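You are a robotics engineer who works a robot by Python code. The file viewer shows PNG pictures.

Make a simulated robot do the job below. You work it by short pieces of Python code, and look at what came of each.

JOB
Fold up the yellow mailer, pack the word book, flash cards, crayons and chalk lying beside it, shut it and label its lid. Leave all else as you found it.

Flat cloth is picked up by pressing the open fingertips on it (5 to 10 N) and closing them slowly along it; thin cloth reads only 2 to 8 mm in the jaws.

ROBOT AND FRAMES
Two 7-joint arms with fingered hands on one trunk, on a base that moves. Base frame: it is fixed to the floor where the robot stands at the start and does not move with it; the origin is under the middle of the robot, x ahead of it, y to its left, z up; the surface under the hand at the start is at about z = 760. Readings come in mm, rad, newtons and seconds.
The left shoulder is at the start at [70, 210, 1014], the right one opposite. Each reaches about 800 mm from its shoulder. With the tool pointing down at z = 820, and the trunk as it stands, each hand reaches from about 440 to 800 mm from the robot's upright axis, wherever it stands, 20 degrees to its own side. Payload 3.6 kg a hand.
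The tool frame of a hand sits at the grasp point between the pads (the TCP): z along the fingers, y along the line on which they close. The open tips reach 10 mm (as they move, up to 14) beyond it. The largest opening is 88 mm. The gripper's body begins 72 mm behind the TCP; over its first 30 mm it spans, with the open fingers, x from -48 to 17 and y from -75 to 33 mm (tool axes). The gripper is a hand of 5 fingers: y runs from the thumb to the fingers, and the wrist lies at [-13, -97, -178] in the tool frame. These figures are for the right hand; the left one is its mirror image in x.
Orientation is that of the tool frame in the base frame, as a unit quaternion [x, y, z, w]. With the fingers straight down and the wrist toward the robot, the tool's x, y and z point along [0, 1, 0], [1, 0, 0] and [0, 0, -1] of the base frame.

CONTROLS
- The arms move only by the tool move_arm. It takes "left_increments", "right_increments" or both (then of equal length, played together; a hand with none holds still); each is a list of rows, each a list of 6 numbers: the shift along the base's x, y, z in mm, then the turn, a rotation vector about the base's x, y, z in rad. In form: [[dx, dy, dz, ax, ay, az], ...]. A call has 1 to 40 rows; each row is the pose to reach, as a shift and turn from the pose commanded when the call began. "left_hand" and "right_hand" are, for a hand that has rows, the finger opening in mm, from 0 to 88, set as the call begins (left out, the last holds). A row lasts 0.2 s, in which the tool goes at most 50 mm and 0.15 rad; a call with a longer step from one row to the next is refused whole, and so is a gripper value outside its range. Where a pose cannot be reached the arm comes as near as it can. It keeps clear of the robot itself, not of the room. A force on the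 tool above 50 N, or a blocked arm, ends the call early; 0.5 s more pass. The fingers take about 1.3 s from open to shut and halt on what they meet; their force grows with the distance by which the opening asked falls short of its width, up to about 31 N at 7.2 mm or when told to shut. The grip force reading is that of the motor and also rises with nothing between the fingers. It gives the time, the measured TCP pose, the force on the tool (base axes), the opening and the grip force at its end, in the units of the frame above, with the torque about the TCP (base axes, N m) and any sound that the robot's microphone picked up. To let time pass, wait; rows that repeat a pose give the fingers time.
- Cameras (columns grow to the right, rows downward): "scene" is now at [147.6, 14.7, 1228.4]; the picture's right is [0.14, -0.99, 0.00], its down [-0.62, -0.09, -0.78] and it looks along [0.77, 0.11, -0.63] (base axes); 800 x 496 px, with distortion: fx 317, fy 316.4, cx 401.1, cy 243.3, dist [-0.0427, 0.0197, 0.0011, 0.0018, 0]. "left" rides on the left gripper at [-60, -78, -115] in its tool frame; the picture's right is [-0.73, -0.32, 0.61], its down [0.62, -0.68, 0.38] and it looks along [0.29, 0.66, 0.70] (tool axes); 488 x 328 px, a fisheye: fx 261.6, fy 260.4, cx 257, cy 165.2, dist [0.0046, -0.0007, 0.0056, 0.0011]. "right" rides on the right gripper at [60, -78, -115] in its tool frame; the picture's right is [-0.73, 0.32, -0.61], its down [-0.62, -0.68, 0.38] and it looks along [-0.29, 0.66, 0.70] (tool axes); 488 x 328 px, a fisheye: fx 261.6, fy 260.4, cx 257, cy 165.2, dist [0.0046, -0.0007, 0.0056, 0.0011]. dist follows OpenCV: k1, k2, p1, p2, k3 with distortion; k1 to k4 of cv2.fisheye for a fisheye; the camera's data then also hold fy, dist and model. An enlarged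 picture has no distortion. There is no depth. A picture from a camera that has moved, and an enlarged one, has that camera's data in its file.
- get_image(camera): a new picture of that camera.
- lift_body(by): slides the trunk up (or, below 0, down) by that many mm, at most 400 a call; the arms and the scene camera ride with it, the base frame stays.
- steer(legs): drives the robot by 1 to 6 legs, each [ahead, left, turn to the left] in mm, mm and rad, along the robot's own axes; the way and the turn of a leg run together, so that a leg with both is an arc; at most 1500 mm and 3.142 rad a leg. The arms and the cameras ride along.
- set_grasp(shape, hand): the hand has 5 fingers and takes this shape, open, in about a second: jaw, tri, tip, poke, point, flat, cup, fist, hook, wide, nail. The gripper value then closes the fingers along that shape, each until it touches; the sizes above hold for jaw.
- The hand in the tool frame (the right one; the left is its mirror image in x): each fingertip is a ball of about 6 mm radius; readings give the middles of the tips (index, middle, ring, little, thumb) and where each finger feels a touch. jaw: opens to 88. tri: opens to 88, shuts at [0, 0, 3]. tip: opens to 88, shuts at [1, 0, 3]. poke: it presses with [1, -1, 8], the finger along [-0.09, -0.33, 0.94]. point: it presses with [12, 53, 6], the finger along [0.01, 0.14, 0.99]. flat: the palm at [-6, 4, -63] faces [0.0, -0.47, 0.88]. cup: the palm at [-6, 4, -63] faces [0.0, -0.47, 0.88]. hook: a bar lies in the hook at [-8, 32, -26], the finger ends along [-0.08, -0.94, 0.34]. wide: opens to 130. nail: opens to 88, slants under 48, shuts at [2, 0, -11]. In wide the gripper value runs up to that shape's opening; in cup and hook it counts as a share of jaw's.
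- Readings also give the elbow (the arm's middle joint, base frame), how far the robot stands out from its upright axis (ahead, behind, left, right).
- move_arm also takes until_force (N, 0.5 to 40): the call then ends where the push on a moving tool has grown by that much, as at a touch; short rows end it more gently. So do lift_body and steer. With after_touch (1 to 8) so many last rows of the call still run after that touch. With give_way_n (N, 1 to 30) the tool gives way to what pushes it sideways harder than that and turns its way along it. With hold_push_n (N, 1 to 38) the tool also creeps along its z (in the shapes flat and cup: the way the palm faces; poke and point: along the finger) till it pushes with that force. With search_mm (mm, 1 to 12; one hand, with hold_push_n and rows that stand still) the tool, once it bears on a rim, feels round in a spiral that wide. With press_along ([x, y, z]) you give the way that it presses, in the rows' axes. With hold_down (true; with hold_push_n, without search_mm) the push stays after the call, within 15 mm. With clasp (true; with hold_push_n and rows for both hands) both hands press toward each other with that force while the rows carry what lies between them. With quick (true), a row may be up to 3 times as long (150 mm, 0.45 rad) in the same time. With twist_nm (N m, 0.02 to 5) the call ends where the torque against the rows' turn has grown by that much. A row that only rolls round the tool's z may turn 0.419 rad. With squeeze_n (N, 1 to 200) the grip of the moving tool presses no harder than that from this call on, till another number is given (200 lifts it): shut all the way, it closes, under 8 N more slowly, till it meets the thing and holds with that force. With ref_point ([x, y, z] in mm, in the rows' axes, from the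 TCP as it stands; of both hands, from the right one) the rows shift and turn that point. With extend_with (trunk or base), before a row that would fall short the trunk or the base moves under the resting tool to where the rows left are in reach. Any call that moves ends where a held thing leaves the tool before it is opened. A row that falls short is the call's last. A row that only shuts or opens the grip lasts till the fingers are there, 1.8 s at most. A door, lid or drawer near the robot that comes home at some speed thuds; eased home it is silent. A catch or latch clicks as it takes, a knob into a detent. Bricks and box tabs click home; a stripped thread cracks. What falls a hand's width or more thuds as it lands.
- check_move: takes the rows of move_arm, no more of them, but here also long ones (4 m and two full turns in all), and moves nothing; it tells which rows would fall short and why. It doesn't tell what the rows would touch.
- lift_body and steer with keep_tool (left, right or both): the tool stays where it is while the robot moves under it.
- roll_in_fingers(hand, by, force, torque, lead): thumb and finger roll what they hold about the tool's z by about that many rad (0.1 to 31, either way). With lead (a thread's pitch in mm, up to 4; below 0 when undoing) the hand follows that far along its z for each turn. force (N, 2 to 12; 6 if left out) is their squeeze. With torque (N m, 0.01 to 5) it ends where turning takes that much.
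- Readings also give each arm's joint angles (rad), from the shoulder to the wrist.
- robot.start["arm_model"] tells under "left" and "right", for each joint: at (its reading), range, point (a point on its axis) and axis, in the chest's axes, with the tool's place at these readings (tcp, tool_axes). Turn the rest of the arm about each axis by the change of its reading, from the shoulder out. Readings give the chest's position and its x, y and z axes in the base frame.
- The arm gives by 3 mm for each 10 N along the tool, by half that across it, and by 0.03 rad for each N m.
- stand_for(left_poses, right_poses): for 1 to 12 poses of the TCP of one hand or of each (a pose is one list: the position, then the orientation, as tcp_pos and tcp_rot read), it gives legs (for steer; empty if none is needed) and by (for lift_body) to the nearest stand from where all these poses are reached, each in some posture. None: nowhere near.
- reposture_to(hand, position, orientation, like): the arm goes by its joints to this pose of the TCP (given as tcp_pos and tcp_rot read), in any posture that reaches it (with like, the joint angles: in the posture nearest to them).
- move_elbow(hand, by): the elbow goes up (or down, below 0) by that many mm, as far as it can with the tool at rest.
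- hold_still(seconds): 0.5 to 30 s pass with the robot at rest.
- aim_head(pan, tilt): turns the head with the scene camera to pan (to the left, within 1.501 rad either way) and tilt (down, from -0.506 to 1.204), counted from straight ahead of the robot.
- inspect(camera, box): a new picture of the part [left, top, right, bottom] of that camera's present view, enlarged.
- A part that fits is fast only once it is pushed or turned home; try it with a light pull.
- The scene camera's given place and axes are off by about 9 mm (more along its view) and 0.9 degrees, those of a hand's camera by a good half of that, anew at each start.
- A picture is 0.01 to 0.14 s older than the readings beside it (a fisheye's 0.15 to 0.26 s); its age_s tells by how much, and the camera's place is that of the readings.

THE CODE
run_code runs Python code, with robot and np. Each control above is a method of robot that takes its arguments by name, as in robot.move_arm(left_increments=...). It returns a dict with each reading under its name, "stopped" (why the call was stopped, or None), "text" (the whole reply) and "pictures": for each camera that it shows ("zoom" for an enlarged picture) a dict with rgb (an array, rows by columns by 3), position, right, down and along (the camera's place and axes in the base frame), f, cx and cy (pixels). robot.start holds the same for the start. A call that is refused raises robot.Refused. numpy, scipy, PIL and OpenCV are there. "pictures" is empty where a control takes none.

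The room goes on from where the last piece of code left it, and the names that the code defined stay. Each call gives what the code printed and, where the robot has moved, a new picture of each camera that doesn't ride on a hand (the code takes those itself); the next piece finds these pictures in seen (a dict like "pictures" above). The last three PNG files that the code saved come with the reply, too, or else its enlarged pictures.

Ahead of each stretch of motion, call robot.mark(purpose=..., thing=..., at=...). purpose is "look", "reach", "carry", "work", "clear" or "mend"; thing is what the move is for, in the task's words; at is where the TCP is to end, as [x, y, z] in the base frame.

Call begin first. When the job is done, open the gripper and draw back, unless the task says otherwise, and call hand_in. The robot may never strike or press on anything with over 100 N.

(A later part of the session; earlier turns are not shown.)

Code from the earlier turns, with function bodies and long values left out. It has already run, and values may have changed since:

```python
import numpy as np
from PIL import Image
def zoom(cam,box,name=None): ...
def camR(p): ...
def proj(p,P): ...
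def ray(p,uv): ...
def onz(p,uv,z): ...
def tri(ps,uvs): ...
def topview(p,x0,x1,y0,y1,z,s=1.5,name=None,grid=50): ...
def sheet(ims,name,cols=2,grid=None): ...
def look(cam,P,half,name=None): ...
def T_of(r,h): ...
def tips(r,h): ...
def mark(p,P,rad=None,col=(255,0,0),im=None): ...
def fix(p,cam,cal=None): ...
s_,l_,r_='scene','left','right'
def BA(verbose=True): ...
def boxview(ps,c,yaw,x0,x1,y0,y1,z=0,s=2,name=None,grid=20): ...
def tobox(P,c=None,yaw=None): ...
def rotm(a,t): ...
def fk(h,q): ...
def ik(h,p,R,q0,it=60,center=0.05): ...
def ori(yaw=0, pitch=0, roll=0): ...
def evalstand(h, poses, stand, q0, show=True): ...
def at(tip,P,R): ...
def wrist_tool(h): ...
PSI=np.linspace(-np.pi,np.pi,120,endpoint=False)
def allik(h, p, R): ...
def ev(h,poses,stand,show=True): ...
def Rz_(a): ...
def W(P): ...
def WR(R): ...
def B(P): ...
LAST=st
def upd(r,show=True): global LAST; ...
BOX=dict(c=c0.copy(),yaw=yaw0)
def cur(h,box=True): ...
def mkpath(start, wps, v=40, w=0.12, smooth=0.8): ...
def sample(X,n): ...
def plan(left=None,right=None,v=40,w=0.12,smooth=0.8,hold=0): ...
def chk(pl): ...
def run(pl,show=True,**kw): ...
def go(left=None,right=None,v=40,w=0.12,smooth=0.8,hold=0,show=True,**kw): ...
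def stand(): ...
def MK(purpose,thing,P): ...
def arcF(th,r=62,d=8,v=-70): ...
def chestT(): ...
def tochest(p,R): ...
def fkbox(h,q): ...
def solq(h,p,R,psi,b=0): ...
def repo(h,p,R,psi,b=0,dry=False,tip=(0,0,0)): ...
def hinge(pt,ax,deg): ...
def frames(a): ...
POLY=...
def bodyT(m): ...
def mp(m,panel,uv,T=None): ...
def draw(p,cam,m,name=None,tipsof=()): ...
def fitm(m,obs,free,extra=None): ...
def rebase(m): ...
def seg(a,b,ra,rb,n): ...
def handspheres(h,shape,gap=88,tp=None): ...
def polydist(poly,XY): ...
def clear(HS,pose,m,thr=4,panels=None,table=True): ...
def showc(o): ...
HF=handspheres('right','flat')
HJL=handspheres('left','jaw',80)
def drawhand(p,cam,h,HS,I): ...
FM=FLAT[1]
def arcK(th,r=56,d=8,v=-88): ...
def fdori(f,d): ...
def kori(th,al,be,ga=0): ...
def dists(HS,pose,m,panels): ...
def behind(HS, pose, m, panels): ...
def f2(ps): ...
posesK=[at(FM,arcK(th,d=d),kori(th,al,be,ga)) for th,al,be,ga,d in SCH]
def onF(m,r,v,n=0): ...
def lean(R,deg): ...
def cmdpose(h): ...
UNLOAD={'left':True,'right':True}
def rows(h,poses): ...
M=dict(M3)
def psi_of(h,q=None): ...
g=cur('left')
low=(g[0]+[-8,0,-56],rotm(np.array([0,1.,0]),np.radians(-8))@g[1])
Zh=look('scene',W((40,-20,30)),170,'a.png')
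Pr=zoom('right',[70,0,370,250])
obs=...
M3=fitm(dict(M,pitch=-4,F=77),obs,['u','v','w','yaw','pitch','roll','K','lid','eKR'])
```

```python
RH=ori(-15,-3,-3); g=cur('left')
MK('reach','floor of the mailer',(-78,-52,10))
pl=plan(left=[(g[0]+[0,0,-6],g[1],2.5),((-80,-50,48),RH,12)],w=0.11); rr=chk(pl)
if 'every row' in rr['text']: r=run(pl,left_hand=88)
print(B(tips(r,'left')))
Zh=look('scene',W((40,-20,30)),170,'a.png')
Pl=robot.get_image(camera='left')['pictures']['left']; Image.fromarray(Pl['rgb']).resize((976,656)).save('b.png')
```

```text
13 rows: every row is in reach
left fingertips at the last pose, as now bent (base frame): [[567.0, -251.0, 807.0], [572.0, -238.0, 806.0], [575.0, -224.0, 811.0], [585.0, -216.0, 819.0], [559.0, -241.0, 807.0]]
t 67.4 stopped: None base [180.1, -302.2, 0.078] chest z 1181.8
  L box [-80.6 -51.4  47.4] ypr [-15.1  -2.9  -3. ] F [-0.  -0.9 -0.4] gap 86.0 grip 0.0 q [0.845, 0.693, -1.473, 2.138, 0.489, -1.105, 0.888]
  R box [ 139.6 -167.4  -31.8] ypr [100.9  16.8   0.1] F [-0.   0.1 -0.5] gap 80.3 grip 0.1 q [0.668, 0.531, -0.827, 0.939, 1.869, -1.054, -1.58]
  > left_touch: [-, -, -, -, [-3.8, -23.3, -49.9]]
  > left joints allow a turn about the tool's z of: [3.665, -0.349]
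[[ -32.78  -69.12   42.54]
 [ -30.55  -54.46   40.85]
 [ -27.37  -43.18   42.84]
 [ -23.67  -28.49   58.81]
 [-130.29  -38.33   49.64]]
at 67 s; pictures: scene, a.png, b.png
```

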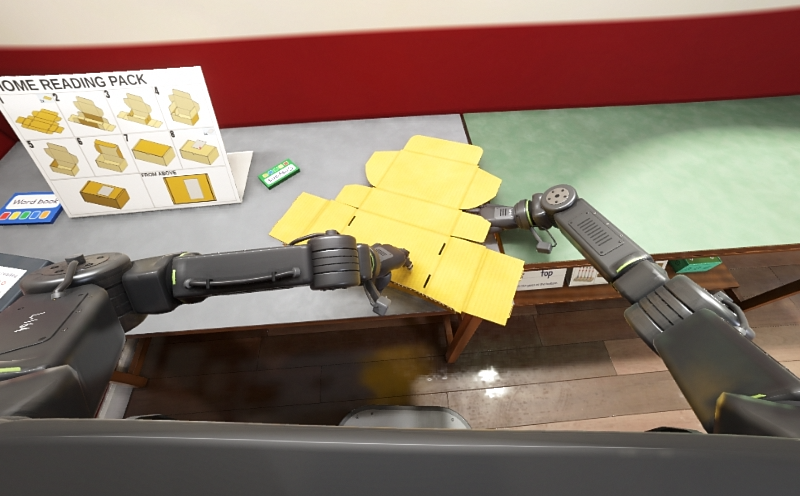

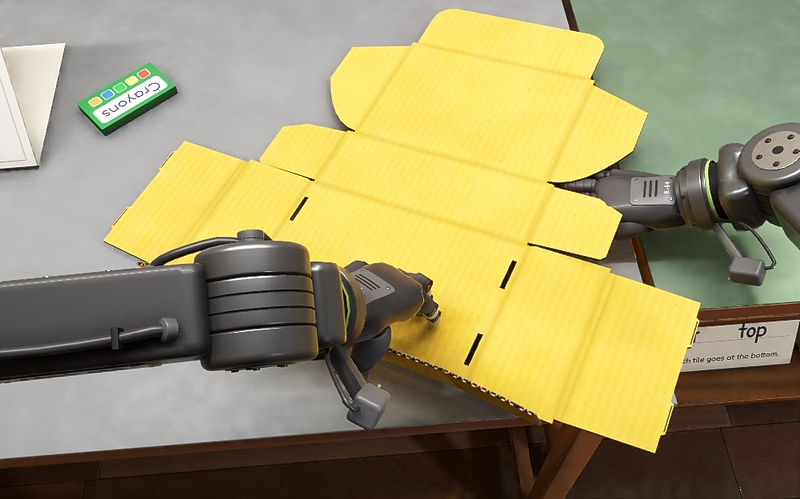

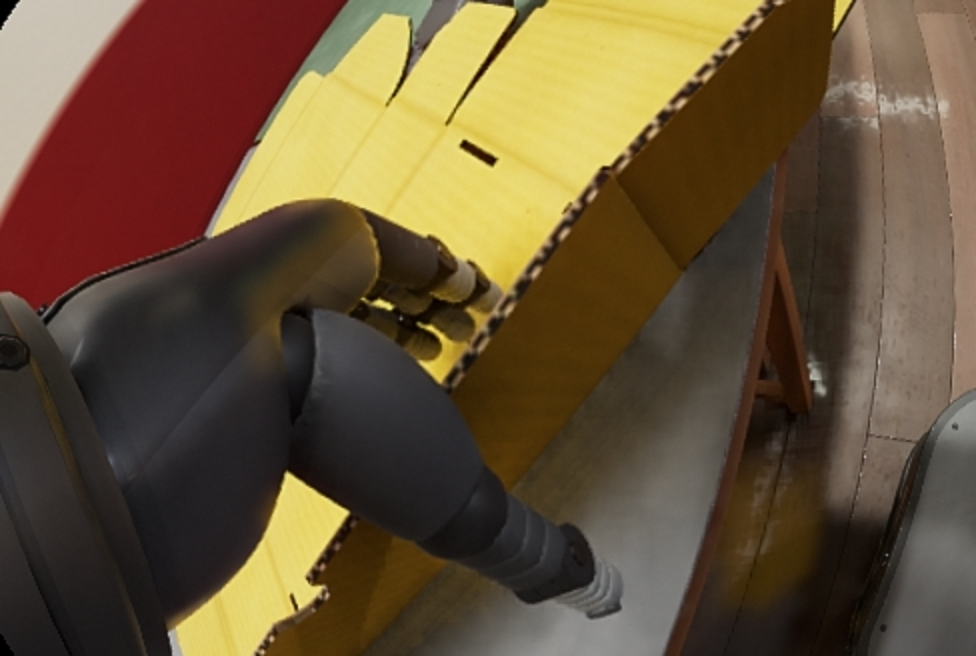

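```python
Ry=Rz_(np.radians(-1.7))
pk=[(Ry@p,Ry@R) for p,R in posesK]
pl=plan(left=[((-81,-52,14),RH,7),((-81,-52,4),RH,3.5)],right=[pk[0],pk[1]],v=4,w=0.045,smooth=0.5,hold=3); rr=chk(pl)
MK('work','back wall of the mailer',pk[1][0])
if 'every row' in rr['text']: r=run(pl)
print(B(tips(r,'left'))); print(B(tips(r,'right')))
Zh=look('scene',W((40,-20,30)),170,'a.png')
draw(Zh,s_,dict(M,w=0,pitch=0,roll=0,yaw=-1.7,K=35,lid=0,F=77),'b.png',('left','right'))
Pl=robot.get_image(camera='left')['pictures']['left']; Image.fromarray(Pl['rgb']).resize((976,656)).save('c.png')
```

```text
14 rows: every row is in reach
left fingertips at the last pose, as now bent (base frame): [[602.0, -277.0, 762.0], [610.0, -264.0, 759.0], [618.0, -253.0, 762.0], [624.0, -241.0, 778.0], [521.0, -217.0, 768.0]]
right fingertips at the last pose, as now bent (base frame): [[730.0, -356.0, 775.0], [749.0, -349.0, 776.0], [764.0, -357.0, 787.0], [779.0, -380.0, 796.0], [701.0, -391.0, 773.0]]
t 70.7 stopped: None base [180.1, -302.2, 0.078] chest z 1182.7
  L box [-77.3 -51.8  15.6] ypr [-15.2  -0.4  -2.5] F [-3.9  2.6 22.2] gap 83.9 grip 0.0 q [0.768, 0.679, -1.487, 2.061, 0.368, -1.012, 0.894]
  R box [ 152.1 -168.8  -30. ] ypr [103.2  18.8 -20.1] F [ 0.5 -1.5 -6.7] gap 80.3 grip 0.0 q [0.538, 0.588, -0.745, 1.107, 1.883, -0.867, -1.883]
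  > left_mean force: [-2.83, 3.26, 20.98]
  > left_touch: [-, [13.3, 51.9, 9.8], -, -, [-6.2, -15.4, -58.2]]
  > right_mean force: [0.19, -0.56, -6.68]
  > right_touch: [[10.5, 59.7, -50.6], -, -, [-40.3, 24.3, -71.5], -]
  > left joints allow a turn about the tool's z of: [3.665, -0.524]
  > right joints allow a turn about the tool's z of: [0.698, -2.094]
[[ -29.33  -69.55   12.9 ]
 [ -27.63  -56.74   10.55]
 [ -23.94  -43.61   13.36]
 [ -20.94  -28.87   29.43]
 [-129.27  -37.76   17.02]]
[[ 112.96 -107.54    7.67]
 [ 129.31  -94.24   10.88]
 [ 145.19  -95.97   22.36]
 [ 165.4  -113.78   32.61]
 [  96.41 -148.5     8.17]]
at 71 s; pictures: scene, a.png, b.png, c.png
```

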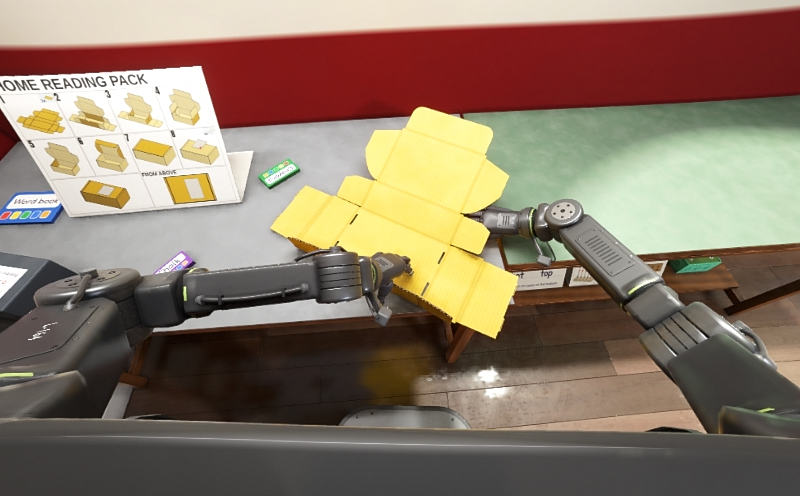

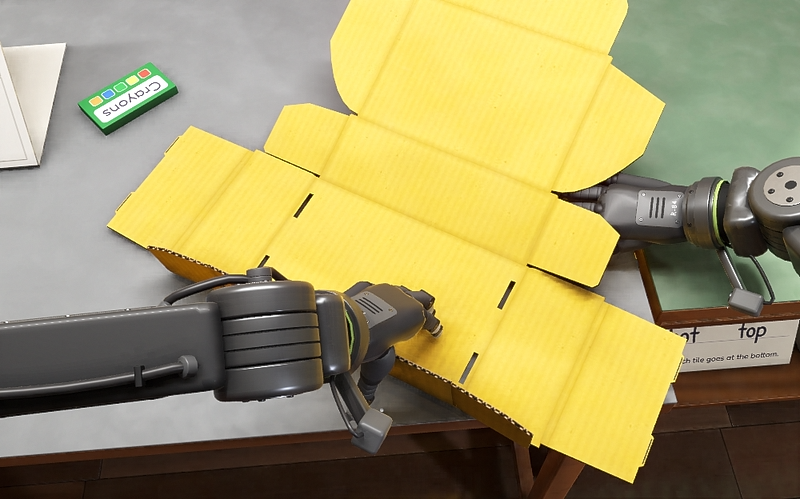

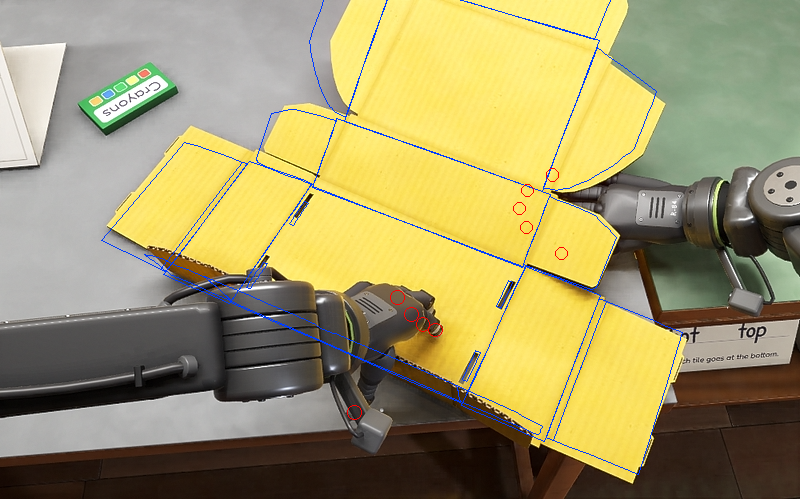

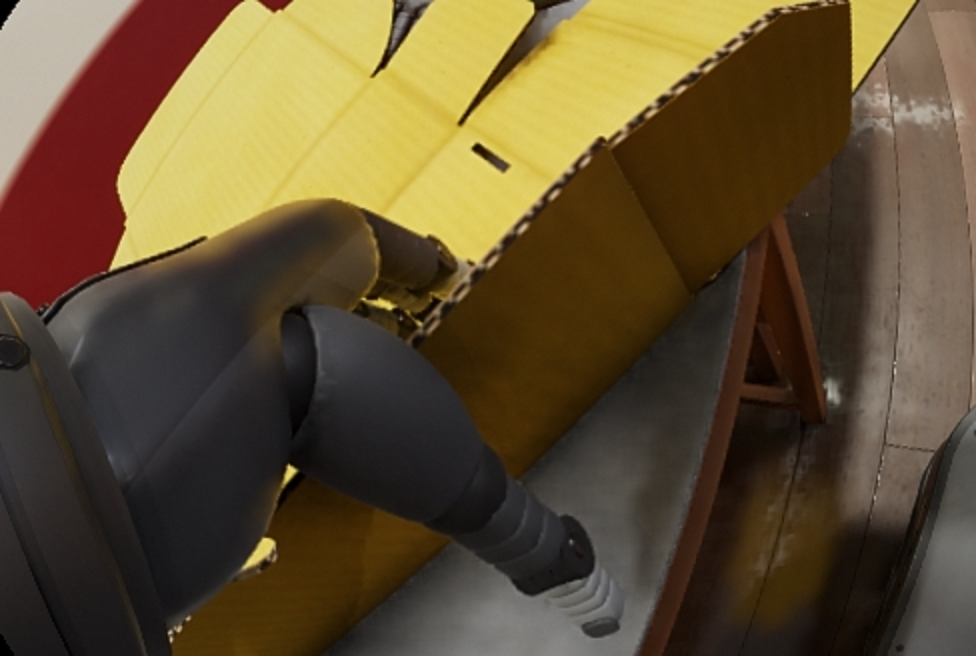

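```python
Pr=zoom('right',[70,0,370,250])
obs=[(s_,Zh,'base',(40.5,111.75),(303,205)),(s_,Zh,'base',(40.5,-111.75),(507,294)),(s_,Zh,'base',(-40.5,-111.75),(469,367)),(s_,Zh,'iL',(71.5,273.2),(191,126)),(s_,Zh,'iL',(-71,273.2),(107,225)),(s_,Zh,'iR',(-71,-273.2),(632,484)),(s_,Zh,'iR',(71.5,-273.2),(685,338)),(s_,Zh,'eKR',(134,-187.7),(619,234)),(s_,Zh,'eKL',(134,187.7),(285,106)),
(s_,Zh,'wR',(272.5,-173.5),(666,104)),(s_,Zh,'lid',(301.5,-107.5),(612,56)),(s_,Zh,'K',(151.7,116),(351,114)),(s_,Zh,'K',(151.7,-116),(558,197)),(l_,Pl,'base',(40.5,-111.75),(245.5,78.5)),(l_,Pl,'F',(-151.5,-116),(303,70))]
M3=fitm(dict(M3,K=25,w=8),obs,['u','v','w','yaw','pitch','roll','K','lid','eKR','wR','F'])
draw(Zh,s_,M3,'a.png',('left','right')); draw(Pr,r_,M3,'b.png',('left','right'))
for k in ('base','K','iL','iR'): print(k,mp(M3,k,POLY[k]).round(0).tolist())
```

```text
{'u': 2.0, 'v': -0.9, 'w': 6.0, 'yaw': -4.0, 'pitch': -2.6, 'roll': 0.9, 'K': 17.7, 'lid': 6.4, 'eKR': 19.8, 'wR': 4.4, 'F': 79.9} res mm [ 0.3 -1.  -0.1  0.2  0.6 -0.2  0.3  0.7 -0.8  1.1  0.5 -0.6  0.3  1.8  0.7 -0.4  0.  -0.9  0.2  0.   0.4  0.1 -0.2  0.3  0.2  0.5 -2.2  1.7 -0.2  0.4]
base [[-83.0, -114.0, 1.0], [70.0, -125.0, 8.0], [86.0, 112.0, 11.0], [-66.0, 123.0, 4.0]]
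K [[70.0, -122.0, 8.0], [140.0, -127.0, 34.0], [156.0, 104.0, 37.0], [86.0, 109.0, 11.0]]
iL [[-58.0, 204.0, 6.0], [-50.0, 277.0, 7.0], [92.0, 267.0, 13.0], [90.0, 194.0, 12.0]]
iR [[-86.0, -196.0, -1.0], [-88.0, -268.0, -2.0], [54.0, -278.0, 5.0], [62.0, -206.0, 6.0]]
at 71 s; pictures: a.png, b.png
```

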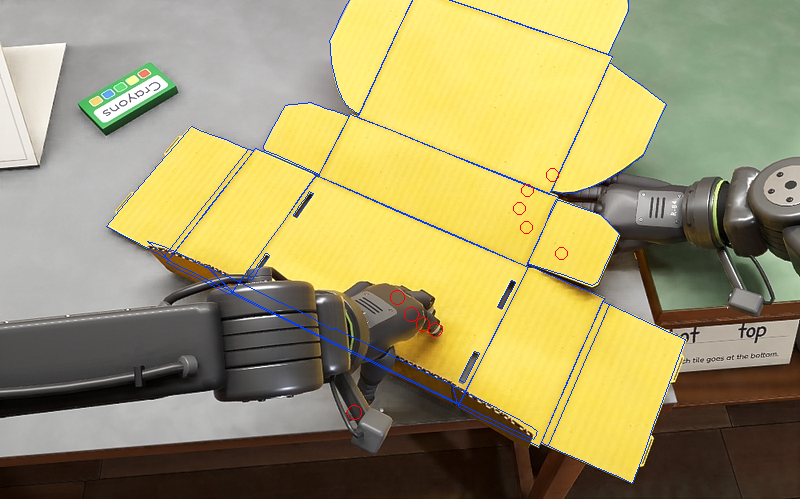

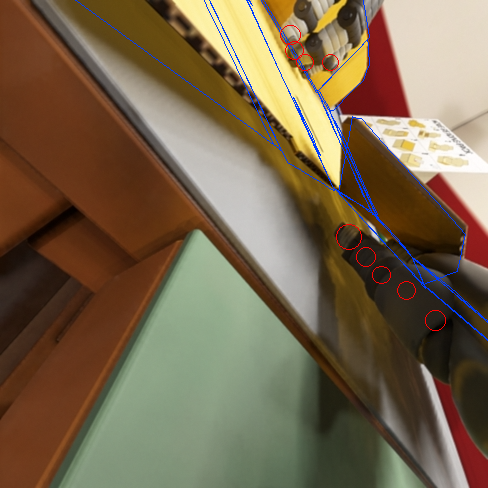

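```python
M=dict(M3); rebase(M)
def shift(h,dp,n=1):  # plain relative rows that keep any preload
    return [np.r_[Rz_(BOX['yaw'])@(np.array(dp,float)*min(1,(k+1)/3)),0,0,0].tolist() for k in range(n)]
UNLOAD['right']=False
pk=[(p+[0,0,3],R) for p,R in posesK]
pl=plan(right=[pk[2],pk[3],pk[4]],v=9,w=0.07,smooth=0.5,hold=3); rr=chk(pl)
MK('work','back wall of the mailer',pk[4][0])
n=len(pl['right'])
if 'every row' in rr['text']: r=upd(robot.move_arm(right_increments=rows('right',pl['right']),left_increments=shift('left',(0,0,-4),n)))
print(B(tips(r,'left'))); print(B(tips(r,'right')))
Zh=look('scene',W((40,-20,70)),190,'a.png')
draw(Zh,s_,dict(M,K=65),'b.png',('left','right'))
Pr=zoom('right',[120,0,448,328],'c.png')
```

```text
{'c': array([ 656.39, -221.53,  761.8 ]), 'yaw': np.float64(-0.381571640329489)} stand [-409.9 -253.1   26.5  420.9]
18 rows: every row is in reach
right fingertips at the last pose, as now bent (base frame): [[710.0, -358.0, 805.0], [718.0, -341.0, 816.0], [722.0, -341.0, 836.0], [732.0, -354.0, 860.0], [703.0, -401.0, 799.0]]
t 75.0 stopped: None base [180.1, -302.2, 0.078] chest z 1181.5
  L box [-75.3 -57.2  11.8] ypr [-11.2  -0.4  -2.5] F [-3.5  1.  22. ] gap 79.9 grip 0.0 q [0.761, 0.677, -1.487, 2.053, 0.361, -1.004, 0.894]
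  R box [ 178.3 -132.5   50.6] ypr [155.6 -12.3 -57. ] F [ 2.6  0.5 -2.4] gap 0.0 grip 0.0 q [0.534, 0.656, -0.686, 1.358, 1.777, -0.881, -2.524]
  > left_mean force: [-3.02, 2.73, 22.12]
  > left_touch: [-, [12.6, 53.4, 9.4], -, -, -]
  > right_mean force: [2.97, -1.01, -2.18]
  > right_touch: [[6.4, 85.4, -26.5], -, [-28.3, 85.9, -22.4], -, -]
  > left joints allow a turn about the tool's z of: [3.665, -0.524]
  > right joints allow a turn about the tool's z of: [2.618, -3.316]
[[ -26.16  -71.53    9.1 ]
 [ -24.92  -58.48    7.54]
 [ -22.6   -45.27    9.56]
 [ -20.65  -30.36   25.63]
 [-123.17  -47.72   11.17]]
[[  97.35 -105.28   44.99]
 [ 102.83  -87.37   55.1 ]
 [ 107.08  -84.78   75.69]
 [ 120.77  -94.7    98.17]
 [ 110.66 -148.07   38.14]]
at 75 s; pictures: scene, a.png, b.png, c.png
```

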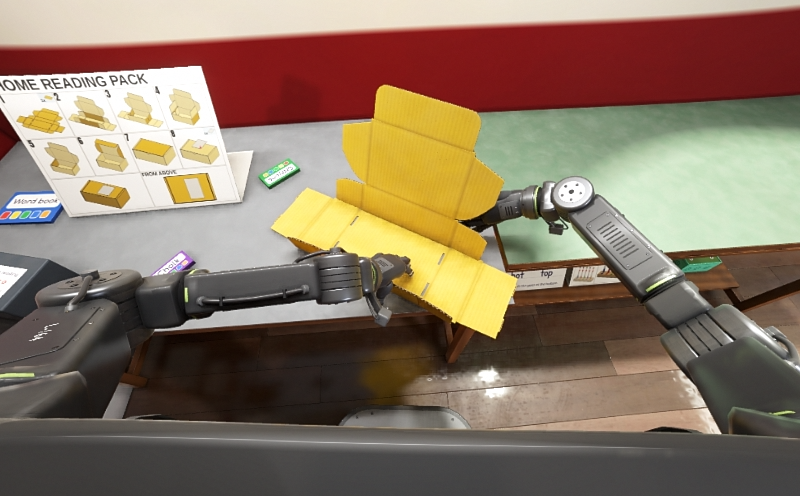

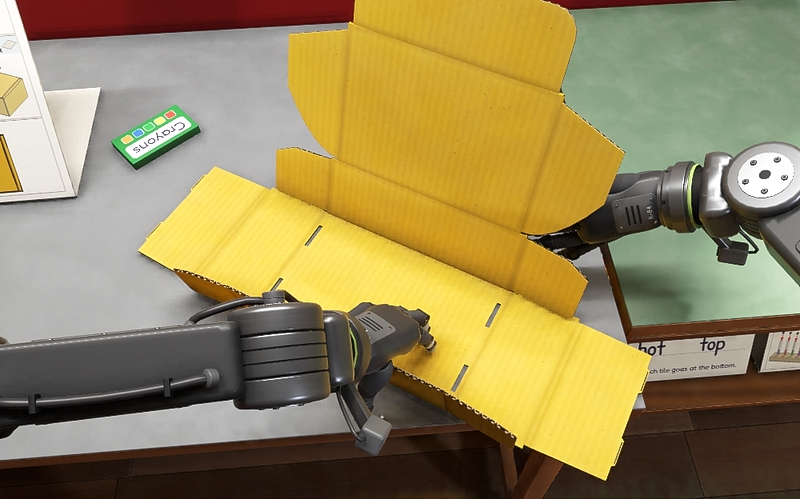

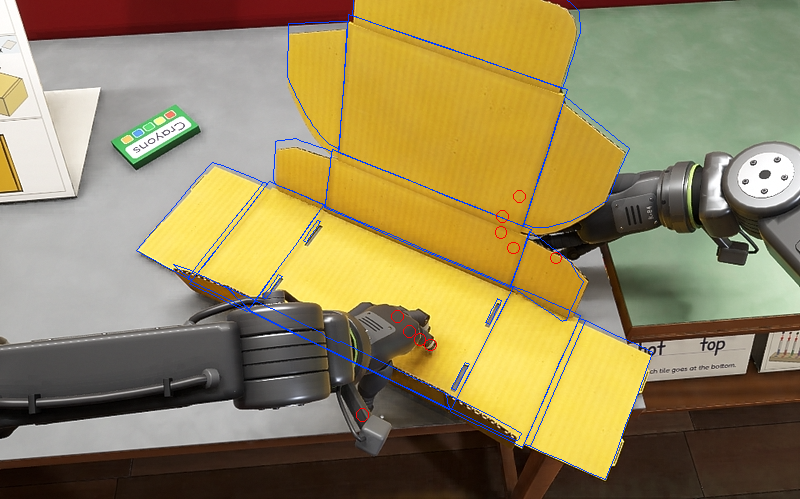

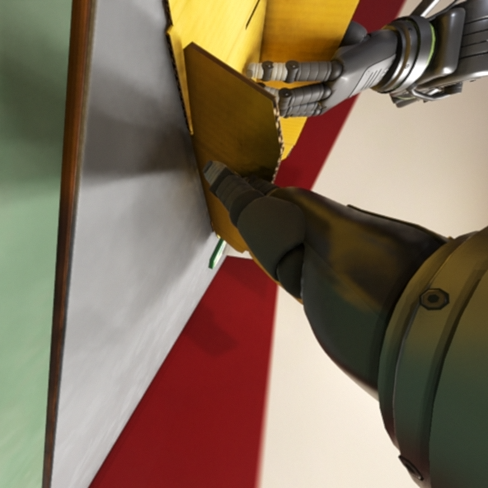

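```python
obs=[(s_,Zh,'base',(40.5,111.75),(314,235)),(s_,Zh,'base',(40.5,-111.75),(493,315)),(s_,Zh,'base',(-40.5,-111.75),(459,378)),(s_,Zh,'iL',(71.5,273.2),(215,167)),(s_,Zh,'iL',(-71,273.2),(138,250)),(s_,Zh,'iR',(-71,-273.2),(605,481)),(s_,Zh,'iR',(71.5,-273.2),(650,355)),(s_,Zh,'eKR',(134,-187.7),(587,279)),(s_,Zh,'eKL',(134,187.7),(277,150)),
(s_,Zh,'wR',(272.5,-173.5),(625,151)),(s_,Zh,'lid',(301.5,-107.5),(565,94)),(s_,Zh,'lid',(301.5,107.5),(349,24)),(s_,Zh,'wL',(272.5,173.5),(289,34)),(s_,Zh,'K',(151.7,116),(331,158)),(s_,Zh,'K',(151.7,-116),(528,236))]
M=fitm(dict(M,K=68,w=0,pitch=0,roll=0),obs,['u','v','yaw','K','lid','eKR','wR']); rebase(M)
SCH2=[(90,22,33,0,7),(105,27,30,0,7),(118,33,27,0,7),(130,38,25,0,7),(140,42,22,0,7),(150,46,20,0,7)]
pk=[at(FM,arcK(th,r=52,d=d,v=-84),kori(th,al,be,ga)) for th,al,be,ga,d in SCH2]
for (th,*_),ps in zip(SCH2,pk): print(th,showc(clear(HF,ps,dict(M,K=th,lid=0,eKR=0),4)),'|',showc(clear(HJL,cur('left'),dict(M,K=th,lid=0),4,['lid','tuck','wL','wR','K'],False)))
pl=plan(right=pk[:4],v=9,w=0.07,smooth=0.5,hold=3); rr=chk(pl)
MK('work','back wall of the mailer',pk[3][0])
if 'every row' in rr['text']: r=run(pl)
print(B(tips(r,'right')))
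Zh=look('scene',W((0,-20,70)),190,'a.png')
Pr=zoom('right',[120,0,448,328],'c.png')
```

```text
{'u': 0.3, 'v': 0.8, 'yaw': -0.4, 'K': 70.8, 'lid': 0.8, 'eKR': 3.6, 'wR': 0.8} res mm [-0.6  0.1 -0.5 -0.5  0.1 -0.8  1.3  1.4  1.2  2.6 -0.7 -0.2  0.7  0.8  1.4  0.9 -0.8 -1.2  0.3  0.2 -1.5  0.9 -0.6 -1.8  0.3 -2.  -0.1 -1.1 -0.5  0.4]
{'c': array([ 657.01, -220.93,  761.8 ]), 'yaw': np.float64(-0.3889160274029136)} stand [-408.4 -257.9   26.9  419.7]
90 index/eKR:-1.9 index/K:-1.5 middle_tip/K:-1 middle/K:1.1 ring_tip/K:1.4 index_tip/K:1.6 ring_tip/lid:2.1 ring/K:3.3 ring/lid:3.3 | 
105 middle_tip/K:-1 index/eKR:0.6 index/K:0.9 middle/K:1.8 ring_tip/K:2.1 index_tip/K:2.4 ring_tip/lid:2.7 | 
118 middle_tip/K:-1 middle/K:2.7 ring_tip/K:2.8 index/K:2.9 index_tip/K:3.4 ring_tip/lid:3.5 index/eKR:3.7 | 
130 middle_tip/K:-1 middle/K:3.4 ring_tip/K:3.5 | 
140 middle_tip/K:-1 ring_tip/K:3.9 middle/K:4 | wrist/tuck:-30.6 wrist/lid:-7.9
150 middle_tip/K:-1 | cam/tuck:-22.8 wrist/tuck:-22.3 wrist/lid:-15 palm/lid:-11.3 palm/tuck:-10 middle/lid:-9.5 ring/lid:-9.4 little/lid:-9.1 index/lid:-8.8 thumb/lid:-4.6
18 rows: every row is in reach
right fingertips at the last pose, as now bent (base frame): [[676.0, -336.0, 797.0], [672.0, -318.0, 805.0], [663.0, -314.0, 822.0], [653.0, -319.0, 849.0], [682.0, -381.0, 805.0]]
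t 79.5 stopped: None base [180.1, -302.2, 0.078] chest z 1181.4
  L box [-75.  -58.7  12. ] ypr [-10.7  -0.4  -2.5] F [-2.7  1.3 21. ] gap 79.8 grip 0.0 q [0.761, 0.677, -1.487, 2.051, 0.363, -1.002, 0.892]
  R box [ 114.2 -110.5   99.8] ypr [-126.1  -87.1  -43.9] F [ 1.3 -0.3  2.4] gap 0.0 grip 0.1 q [0.391, 0.798, -0.789, 1.822, 1.344, -0.52, -2.831]
  > left_mean force: [-2.67, 2.21, 22.34]
  > left_touch: [-, [13.8, 53.0, 9.0], -, -, [-6.0, -16.6, -60.3]]
  > right_mean force: [2.19, -0.83, 2.05]
  > right_touch: [-, [-5.7, 96.4, -15.8], -, -, -]
  > right joints allow a turn about the tool's z of: [0.175, -2.618]
[[  64.35 -100.37   38.25]
 [  47.82  -86.82   42.19]
 [  37.91  -84.58   61.34]
 [  33.19  -93.76   87.49]
 [  83.27 -139.89   43.7 ]]
at 80 s; pictures: scene, a.png, c.png
```

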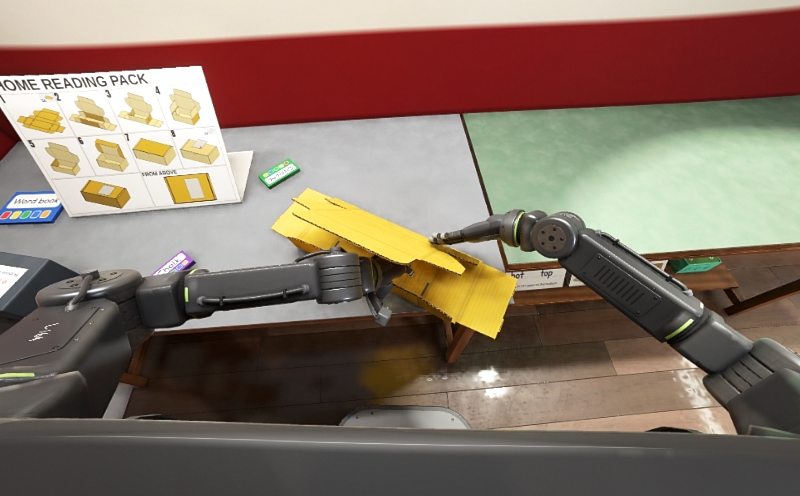

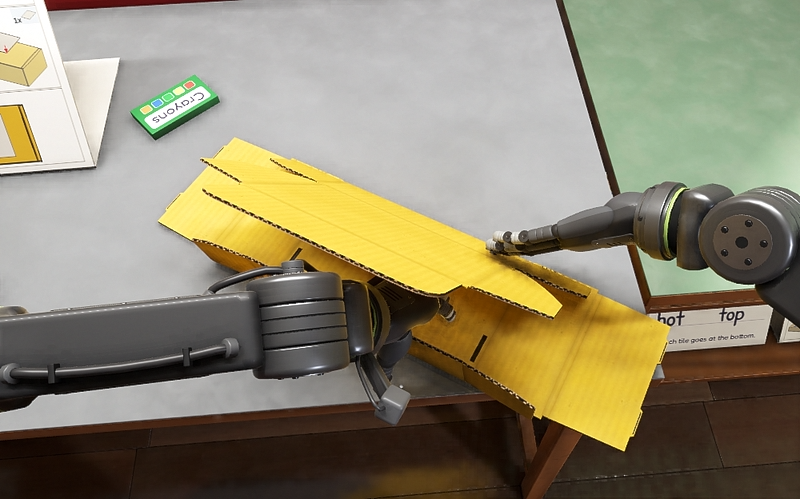

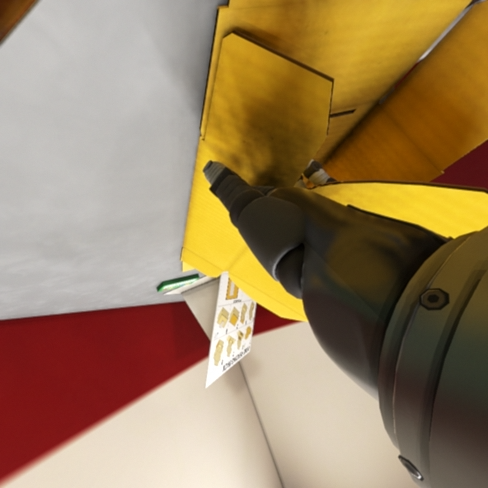

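```python
obs=[(s_,Zh,'wR',(272.5,-173.5),(553,318)),(s_,Zh,'wL',(272.5,173.5),(201,159)),(s_,Zh,'lid',(301.5,-107.5),(463,286)),(s_,Zh,'lid',(301.5,107.5),(240,181)),(r_,Pr,'eKR',(134,-187.7),(334,79)),(r_,Pr,'eKR',(84,-187.7),(232,29))]
M=fitm(dict(M,K=122),obs,['K','lid','eKR'])
draw(Zh,s_,M,'a.png',('left','right')); draw(Pr,r_,M,'b.png',('left','right'))
Rc=cur('right')[1]
R150=rotm(np.array([1.,0,0]),np.radians(-8))@Rc
pk=[at(FM,arcK(140,r=54,d=7,v=-84),Rc),at(FM,arcK(157,r=56,d=7,v=-84),R150)]
for th,ps in zip((135,150),pk): print(th,showc(clear(HF,ps,dict(M,K=th,lid=0,eKR=0),8)))
pl=plan(right=pk,v=6,w=0.07,smooth=0.4,hold=6); rr=chk(pl)
```

```text
{'K': 131.9, 'lid': -1.7, 'eKR': -0.6} res mm [-0.  -0.4 -1.8 -1.4  3.5  0.4 -0.9  1.7 -0.8 -1.  -0.8 -0.1]
135 middle_tip/K:-5.7 index_tip/K:-1.8 index/K:-1.1 middle/K:-1 ring_tip/K:0.4 ring_tip/lid:0.6 index/eKR:1 ring/K:4.8 ring/lid:4.8
150 middle_tip/K:-7.9 index_tip/K:-5.7 index/K:-3 middle/K:-1.8 index/eKR:1.2 ring_tip/K:2.7 ring_tip/lid:2.9 index_tip/eKR:7.5
12 rows: every row is in reach
right fingertips at the last pose, as now bent (base frame): [[662.0, -328.0, 785.0], [649.0, -311.0, 789.0], [645.0, -301.0, 806.0], [639.0, -303.0, 833.0], [665.0, -371.0, 796.0]]
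at 82 s; pictures: scene, a.png, b.png
```

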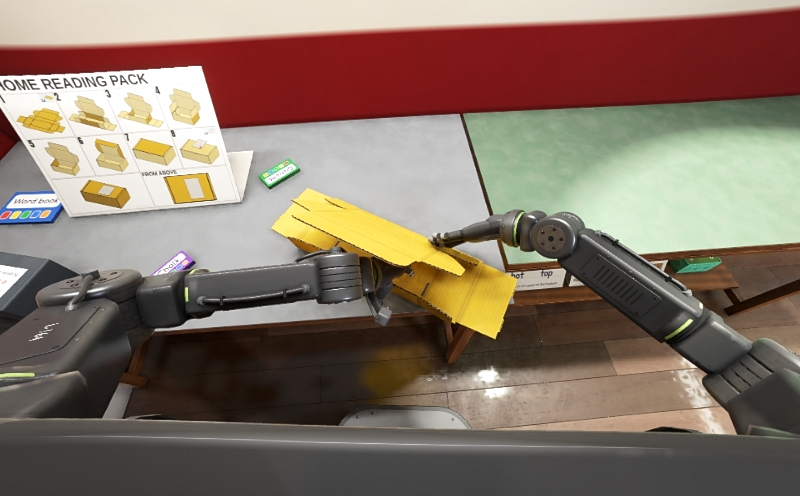

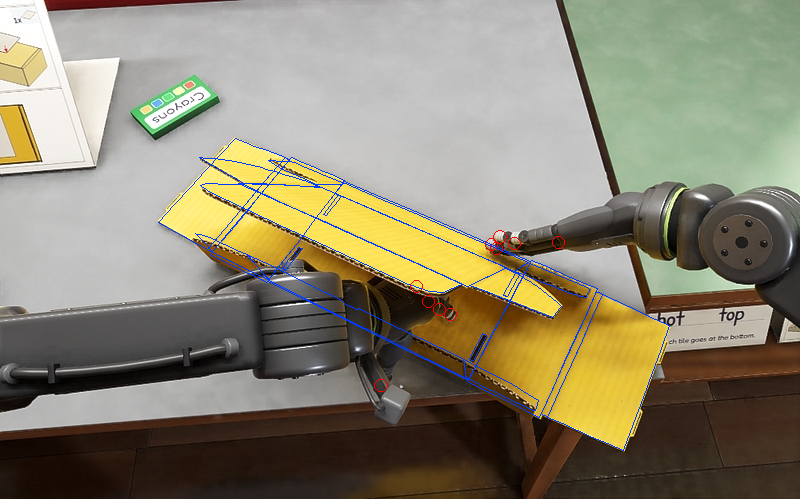

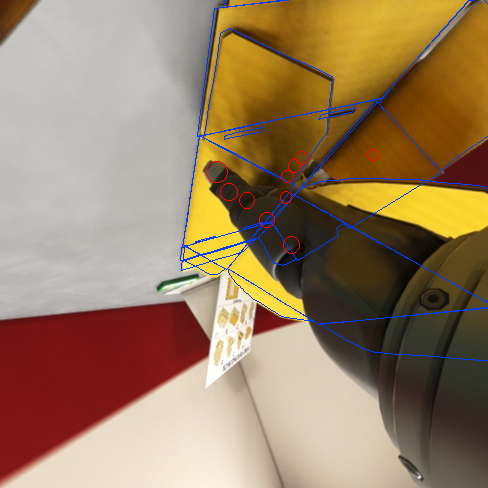

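```python
pk=[at(FM,arcK(140,r=54,d=7,v=-84),Rc),at(FM,arcK(153,r=56,d=7,v=-84),R150)]
MK('work','back wall of the mailer',pk[1][0])
r=go(right=pk,v=6,w=0.07,smooth=0.4,hold=6)
print(B(tips(r,'right')))
Zh=look('scene',W((0,-20,70)),190,'a.png')
Pr=zoom('right',[120,0,448,328],'b.png')
draw(Pr,r_,dict(M,K=150),'c.png',('left','right'))
```

```text
t 85.1 stopped: None base [180.1, -302.2, 0.078] chest z 1182.1
  L box [-75.6 -58.4  11.3] ypr [-10.7  -0.5  -2.4] F [-2.2  1.7 21.8] gap 76.2 grip 0.1 q [0.761, 0.677, -1.487, 2.051, 0.361, -1.002, 0.892]
  R box [ 103.1 -100.6   95.2] ypr [-131.6  -79.4  -39. ] F [15.  -3.  15.7] gap 80.8 grip 0.1 q [0.428, 0.757, -0.81, 1.874, 1.073, -0.675, -2.576]
  > left_mean force: [-1.49, 2.67, 21.66]
  > left_touch: [-, [12.8, 52.3, 9.1], -, -, [-6.6, -16.7, -61.3]]
  > right_mean force: [9.88, -8.15, 14.23]
  > right_touch: [[13.1, 86.1, -20.7], [-5.5, 90.7, -10.3], -, -, -]
  > right joints allow a turn about the tool's z of: [2.967, -2.094]
[[  49.17 -100.68   31.24]
 [  42.37  -82.16   38.23]
 [  27.02  -80.74   51.96]
 [  22.22  -85.16   80.52]
 [  72.16 -136.93   43.36]]
at 86 s; pictures: scene, a.png, b.png, c.png
```

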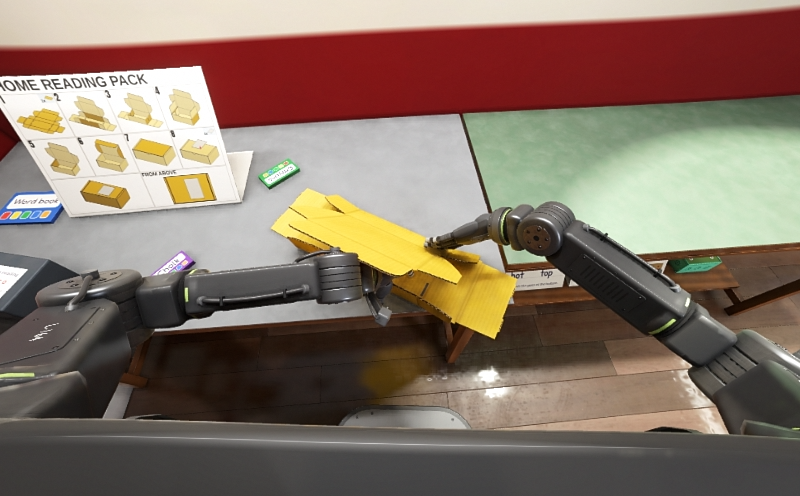

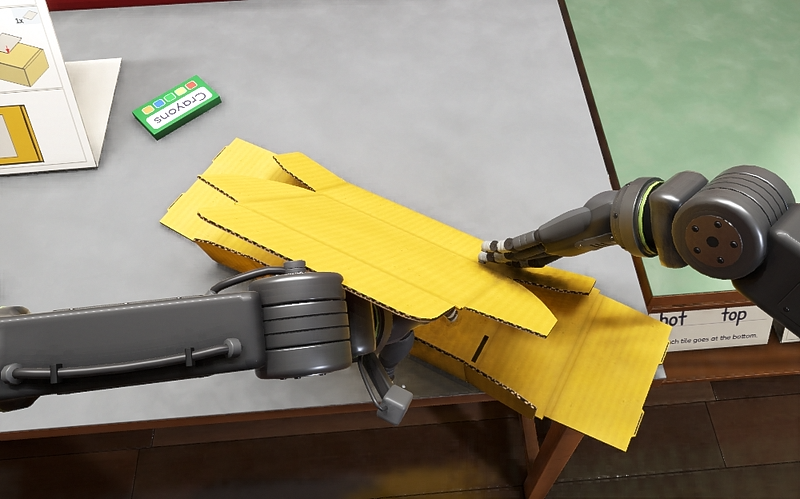

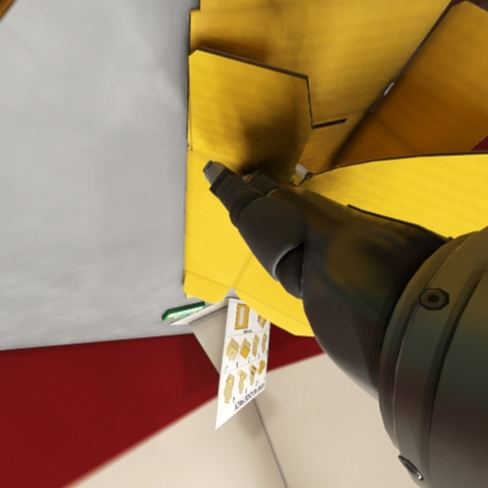

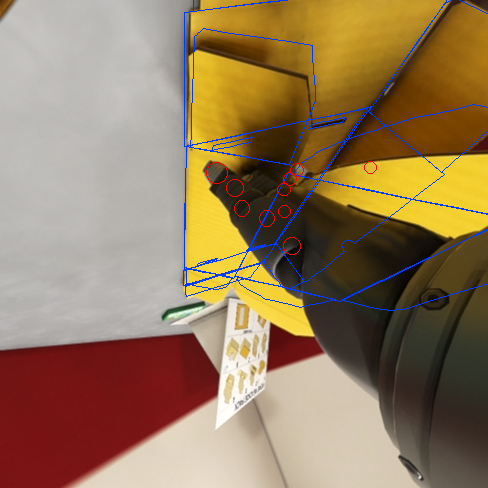

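```python
UNLOAD['right']=True
pk=[at(FM,arcK(130,r=53,d=8,v=-86),Rc),at(FM,arcK(110,r=53,d=8,v=-86),kori(110,28,29)),at(FM,arcK(90,r=53,d=8,v=-86),kori(90,22,33)),at(FM,arcK(72,r=54,d=9,v=-88),kori(72,21,30)),at(FM,arcK(58,r=56,d=10,v=-92),kori(58,17,24))]
pl=plan(right=pk,v=12,w=0.1,smooth=0.5); rr=chk(pl)
MK('clear','back wall of the mailer',pk[-1][0])
if 'every row' in rr['text']: r=run(pl)
print(B(tips(r,'right')))
Zh=look('scene',W((40,-20,70)),190,'a.png')
Pr=zoom('right',[120,0,448,328],'b.png')
```

```text
15 rows: every row is in reach
right fingertips at the last pose, as now bent (base frame): [[715.0, -361.0, 785.0], [729.0, -350.0, 796.0], [736.0, -352.0, 814.0], [749.0, -370.0, 833.0], [702.0, -403.0, 775.0]]
t 92.0 stopped: None base [180.1, -302.2, 0.078] chest z 1180.8
  L box [-76.1 -58.2  11.4] ypr [-10.8  -0.3  -2.5] F [-2.8 -0.1 22.3] gap 80.8 grip 0.0 q [0.763, 0.677, -1.487, 2.051, 0.363, -1.0, 0.89]
  R box [ 179.6 -142.1    9.5] ypr [130.1  12.5 -50.6] F [-0.3  0.3  0.4] gap 0.0 grip 0.1 q [0.51, 0.559, -0.613, 1.115, 1.936, -0.976, -2.552]
  > left_touch: [-, [13.3, 52.6, 8.9], -, -, [-5.7, -16.0, -62.5]]
  > right joints allow a turn about the tool's z of: [2.618, -4.014]
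[[ 104.22 -108.45   26.11]
 [ 109.56  -91.97   38.5 ]
 [ 121.93  -91.1    53.82]
 [ 140.62 -103.54   72.71]
 [ 109.85 -150.96   14.75]]
at 92 s; pictures: scene, a.png, b.png
```

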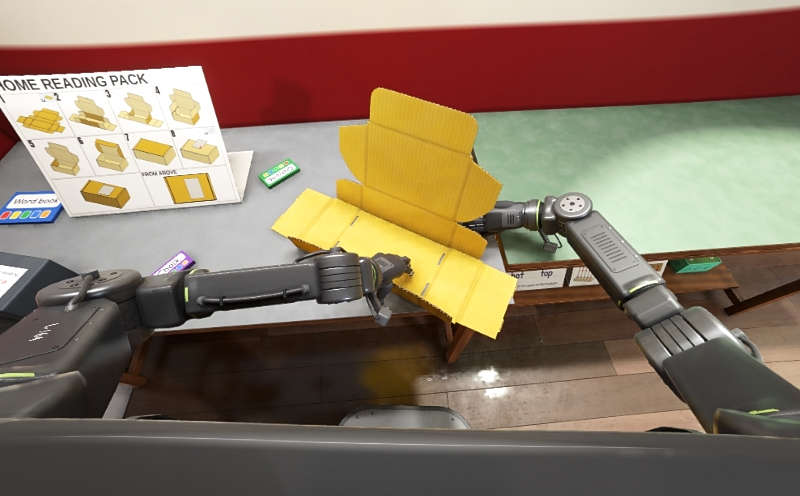

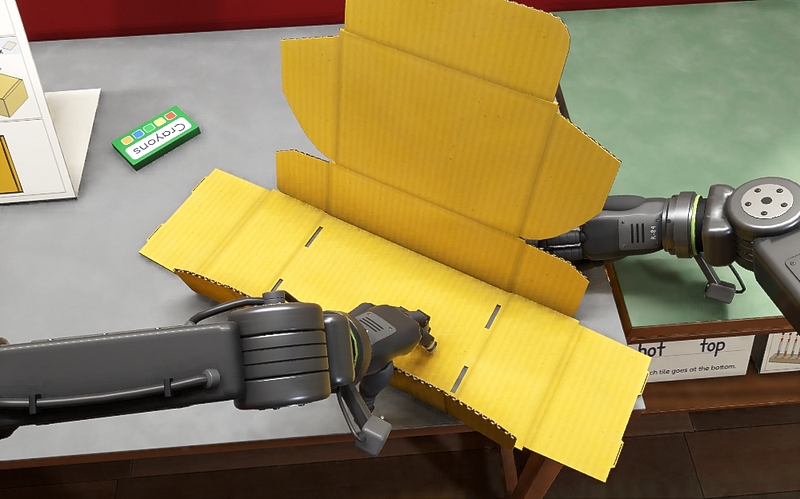

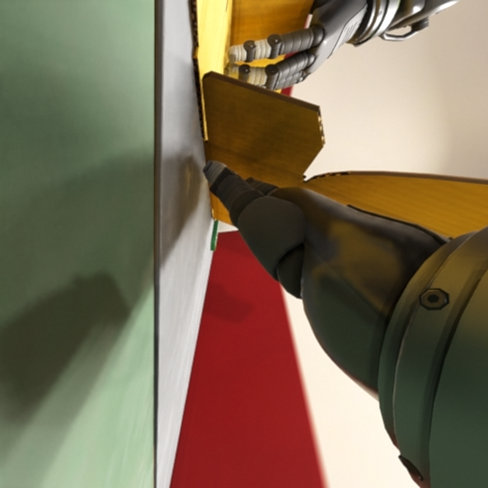

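```python
obs=[(s_,Zh,'base',(40.5,111.75),(314,237)),(s_,Zh,'base',(40.5,-111.75),(493,316)),(s_,Zh,'base',(-40.5,-111.75),(459,379)),(s_,Zh,'iL',(71.5,273.2),(215,169)),(s_,Zh,'iL',(-71,273.2),(138,251)),(s_,Zh,'iR',(-71,-273.2),(605,482)),(s_,Zh,'iR',(71.5,-273.2),(650,356)),(s_,Zh,'eKR',(134,-187.7),(588,280)),(s_,Zh,'eKL',(134,187.7),(276,153)),
(s_,Zh,'wR',(272.5,-173.5),(621,161)),(s_,Zh,'lid',(301.5,-107.5),(558,103)),(s_,Zh,'lid',(301.5,107.5),(341,30)),(s_,Zh,'wL',(272.5,173.5),(281,40)),(s_,Zh,'K',(151.7,116),(330,162)),(s_,Zh,'K',(151.7,-116),(526,239)),(r_,Pr,'eKR',(134,-187.7),(320,106)),(r_,Pr,'eKR',(84,-187.7),(211,72)),
(s_,Zh,'eFR',(-133.5,-187.7),(517,437)),(s_,Zh,'eFL',(-133.5,187.7),(174,269))]
M=fitm(dict(M,K=73,lid=0),obs,['u','v','yaw','K','lid','eKR','eKL','wR','wL','F'])
draw(Zh,s_,M,'a.png',('left','right'))
Pl=robot.get_image(camera='left')['pictures']['left']; draw(Pl,l_,M).resize((976,656)).save('b.png')
```

```text
{'u': -0.3, 'v': -0.4, 'yaw': 0.0, 'K': 74.4, 'lid': 1.3, 'eKR': -0.4, 'eKL': -0.3, 'wR': 3.3, 'wL': 2.5, 'F': 74.9} res mm [-0.4 -0.7 -0.3 -0.2  0.4 -0.6  1.6  0.5  1.4  3.  -0.4  0.   1.   1.   1.1  0.7 -1.3 -1.7 -0.1 -0.1  0.1  0.1 -0.9 -1.5 -1.  -1.4 -1.3 -2.   0.1  1.1 -0.6
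  0.7 -0.9 -1.3  0.4  0.2 -0.6 -0.4]
at 92 s; pictures: a.png, b.png
```

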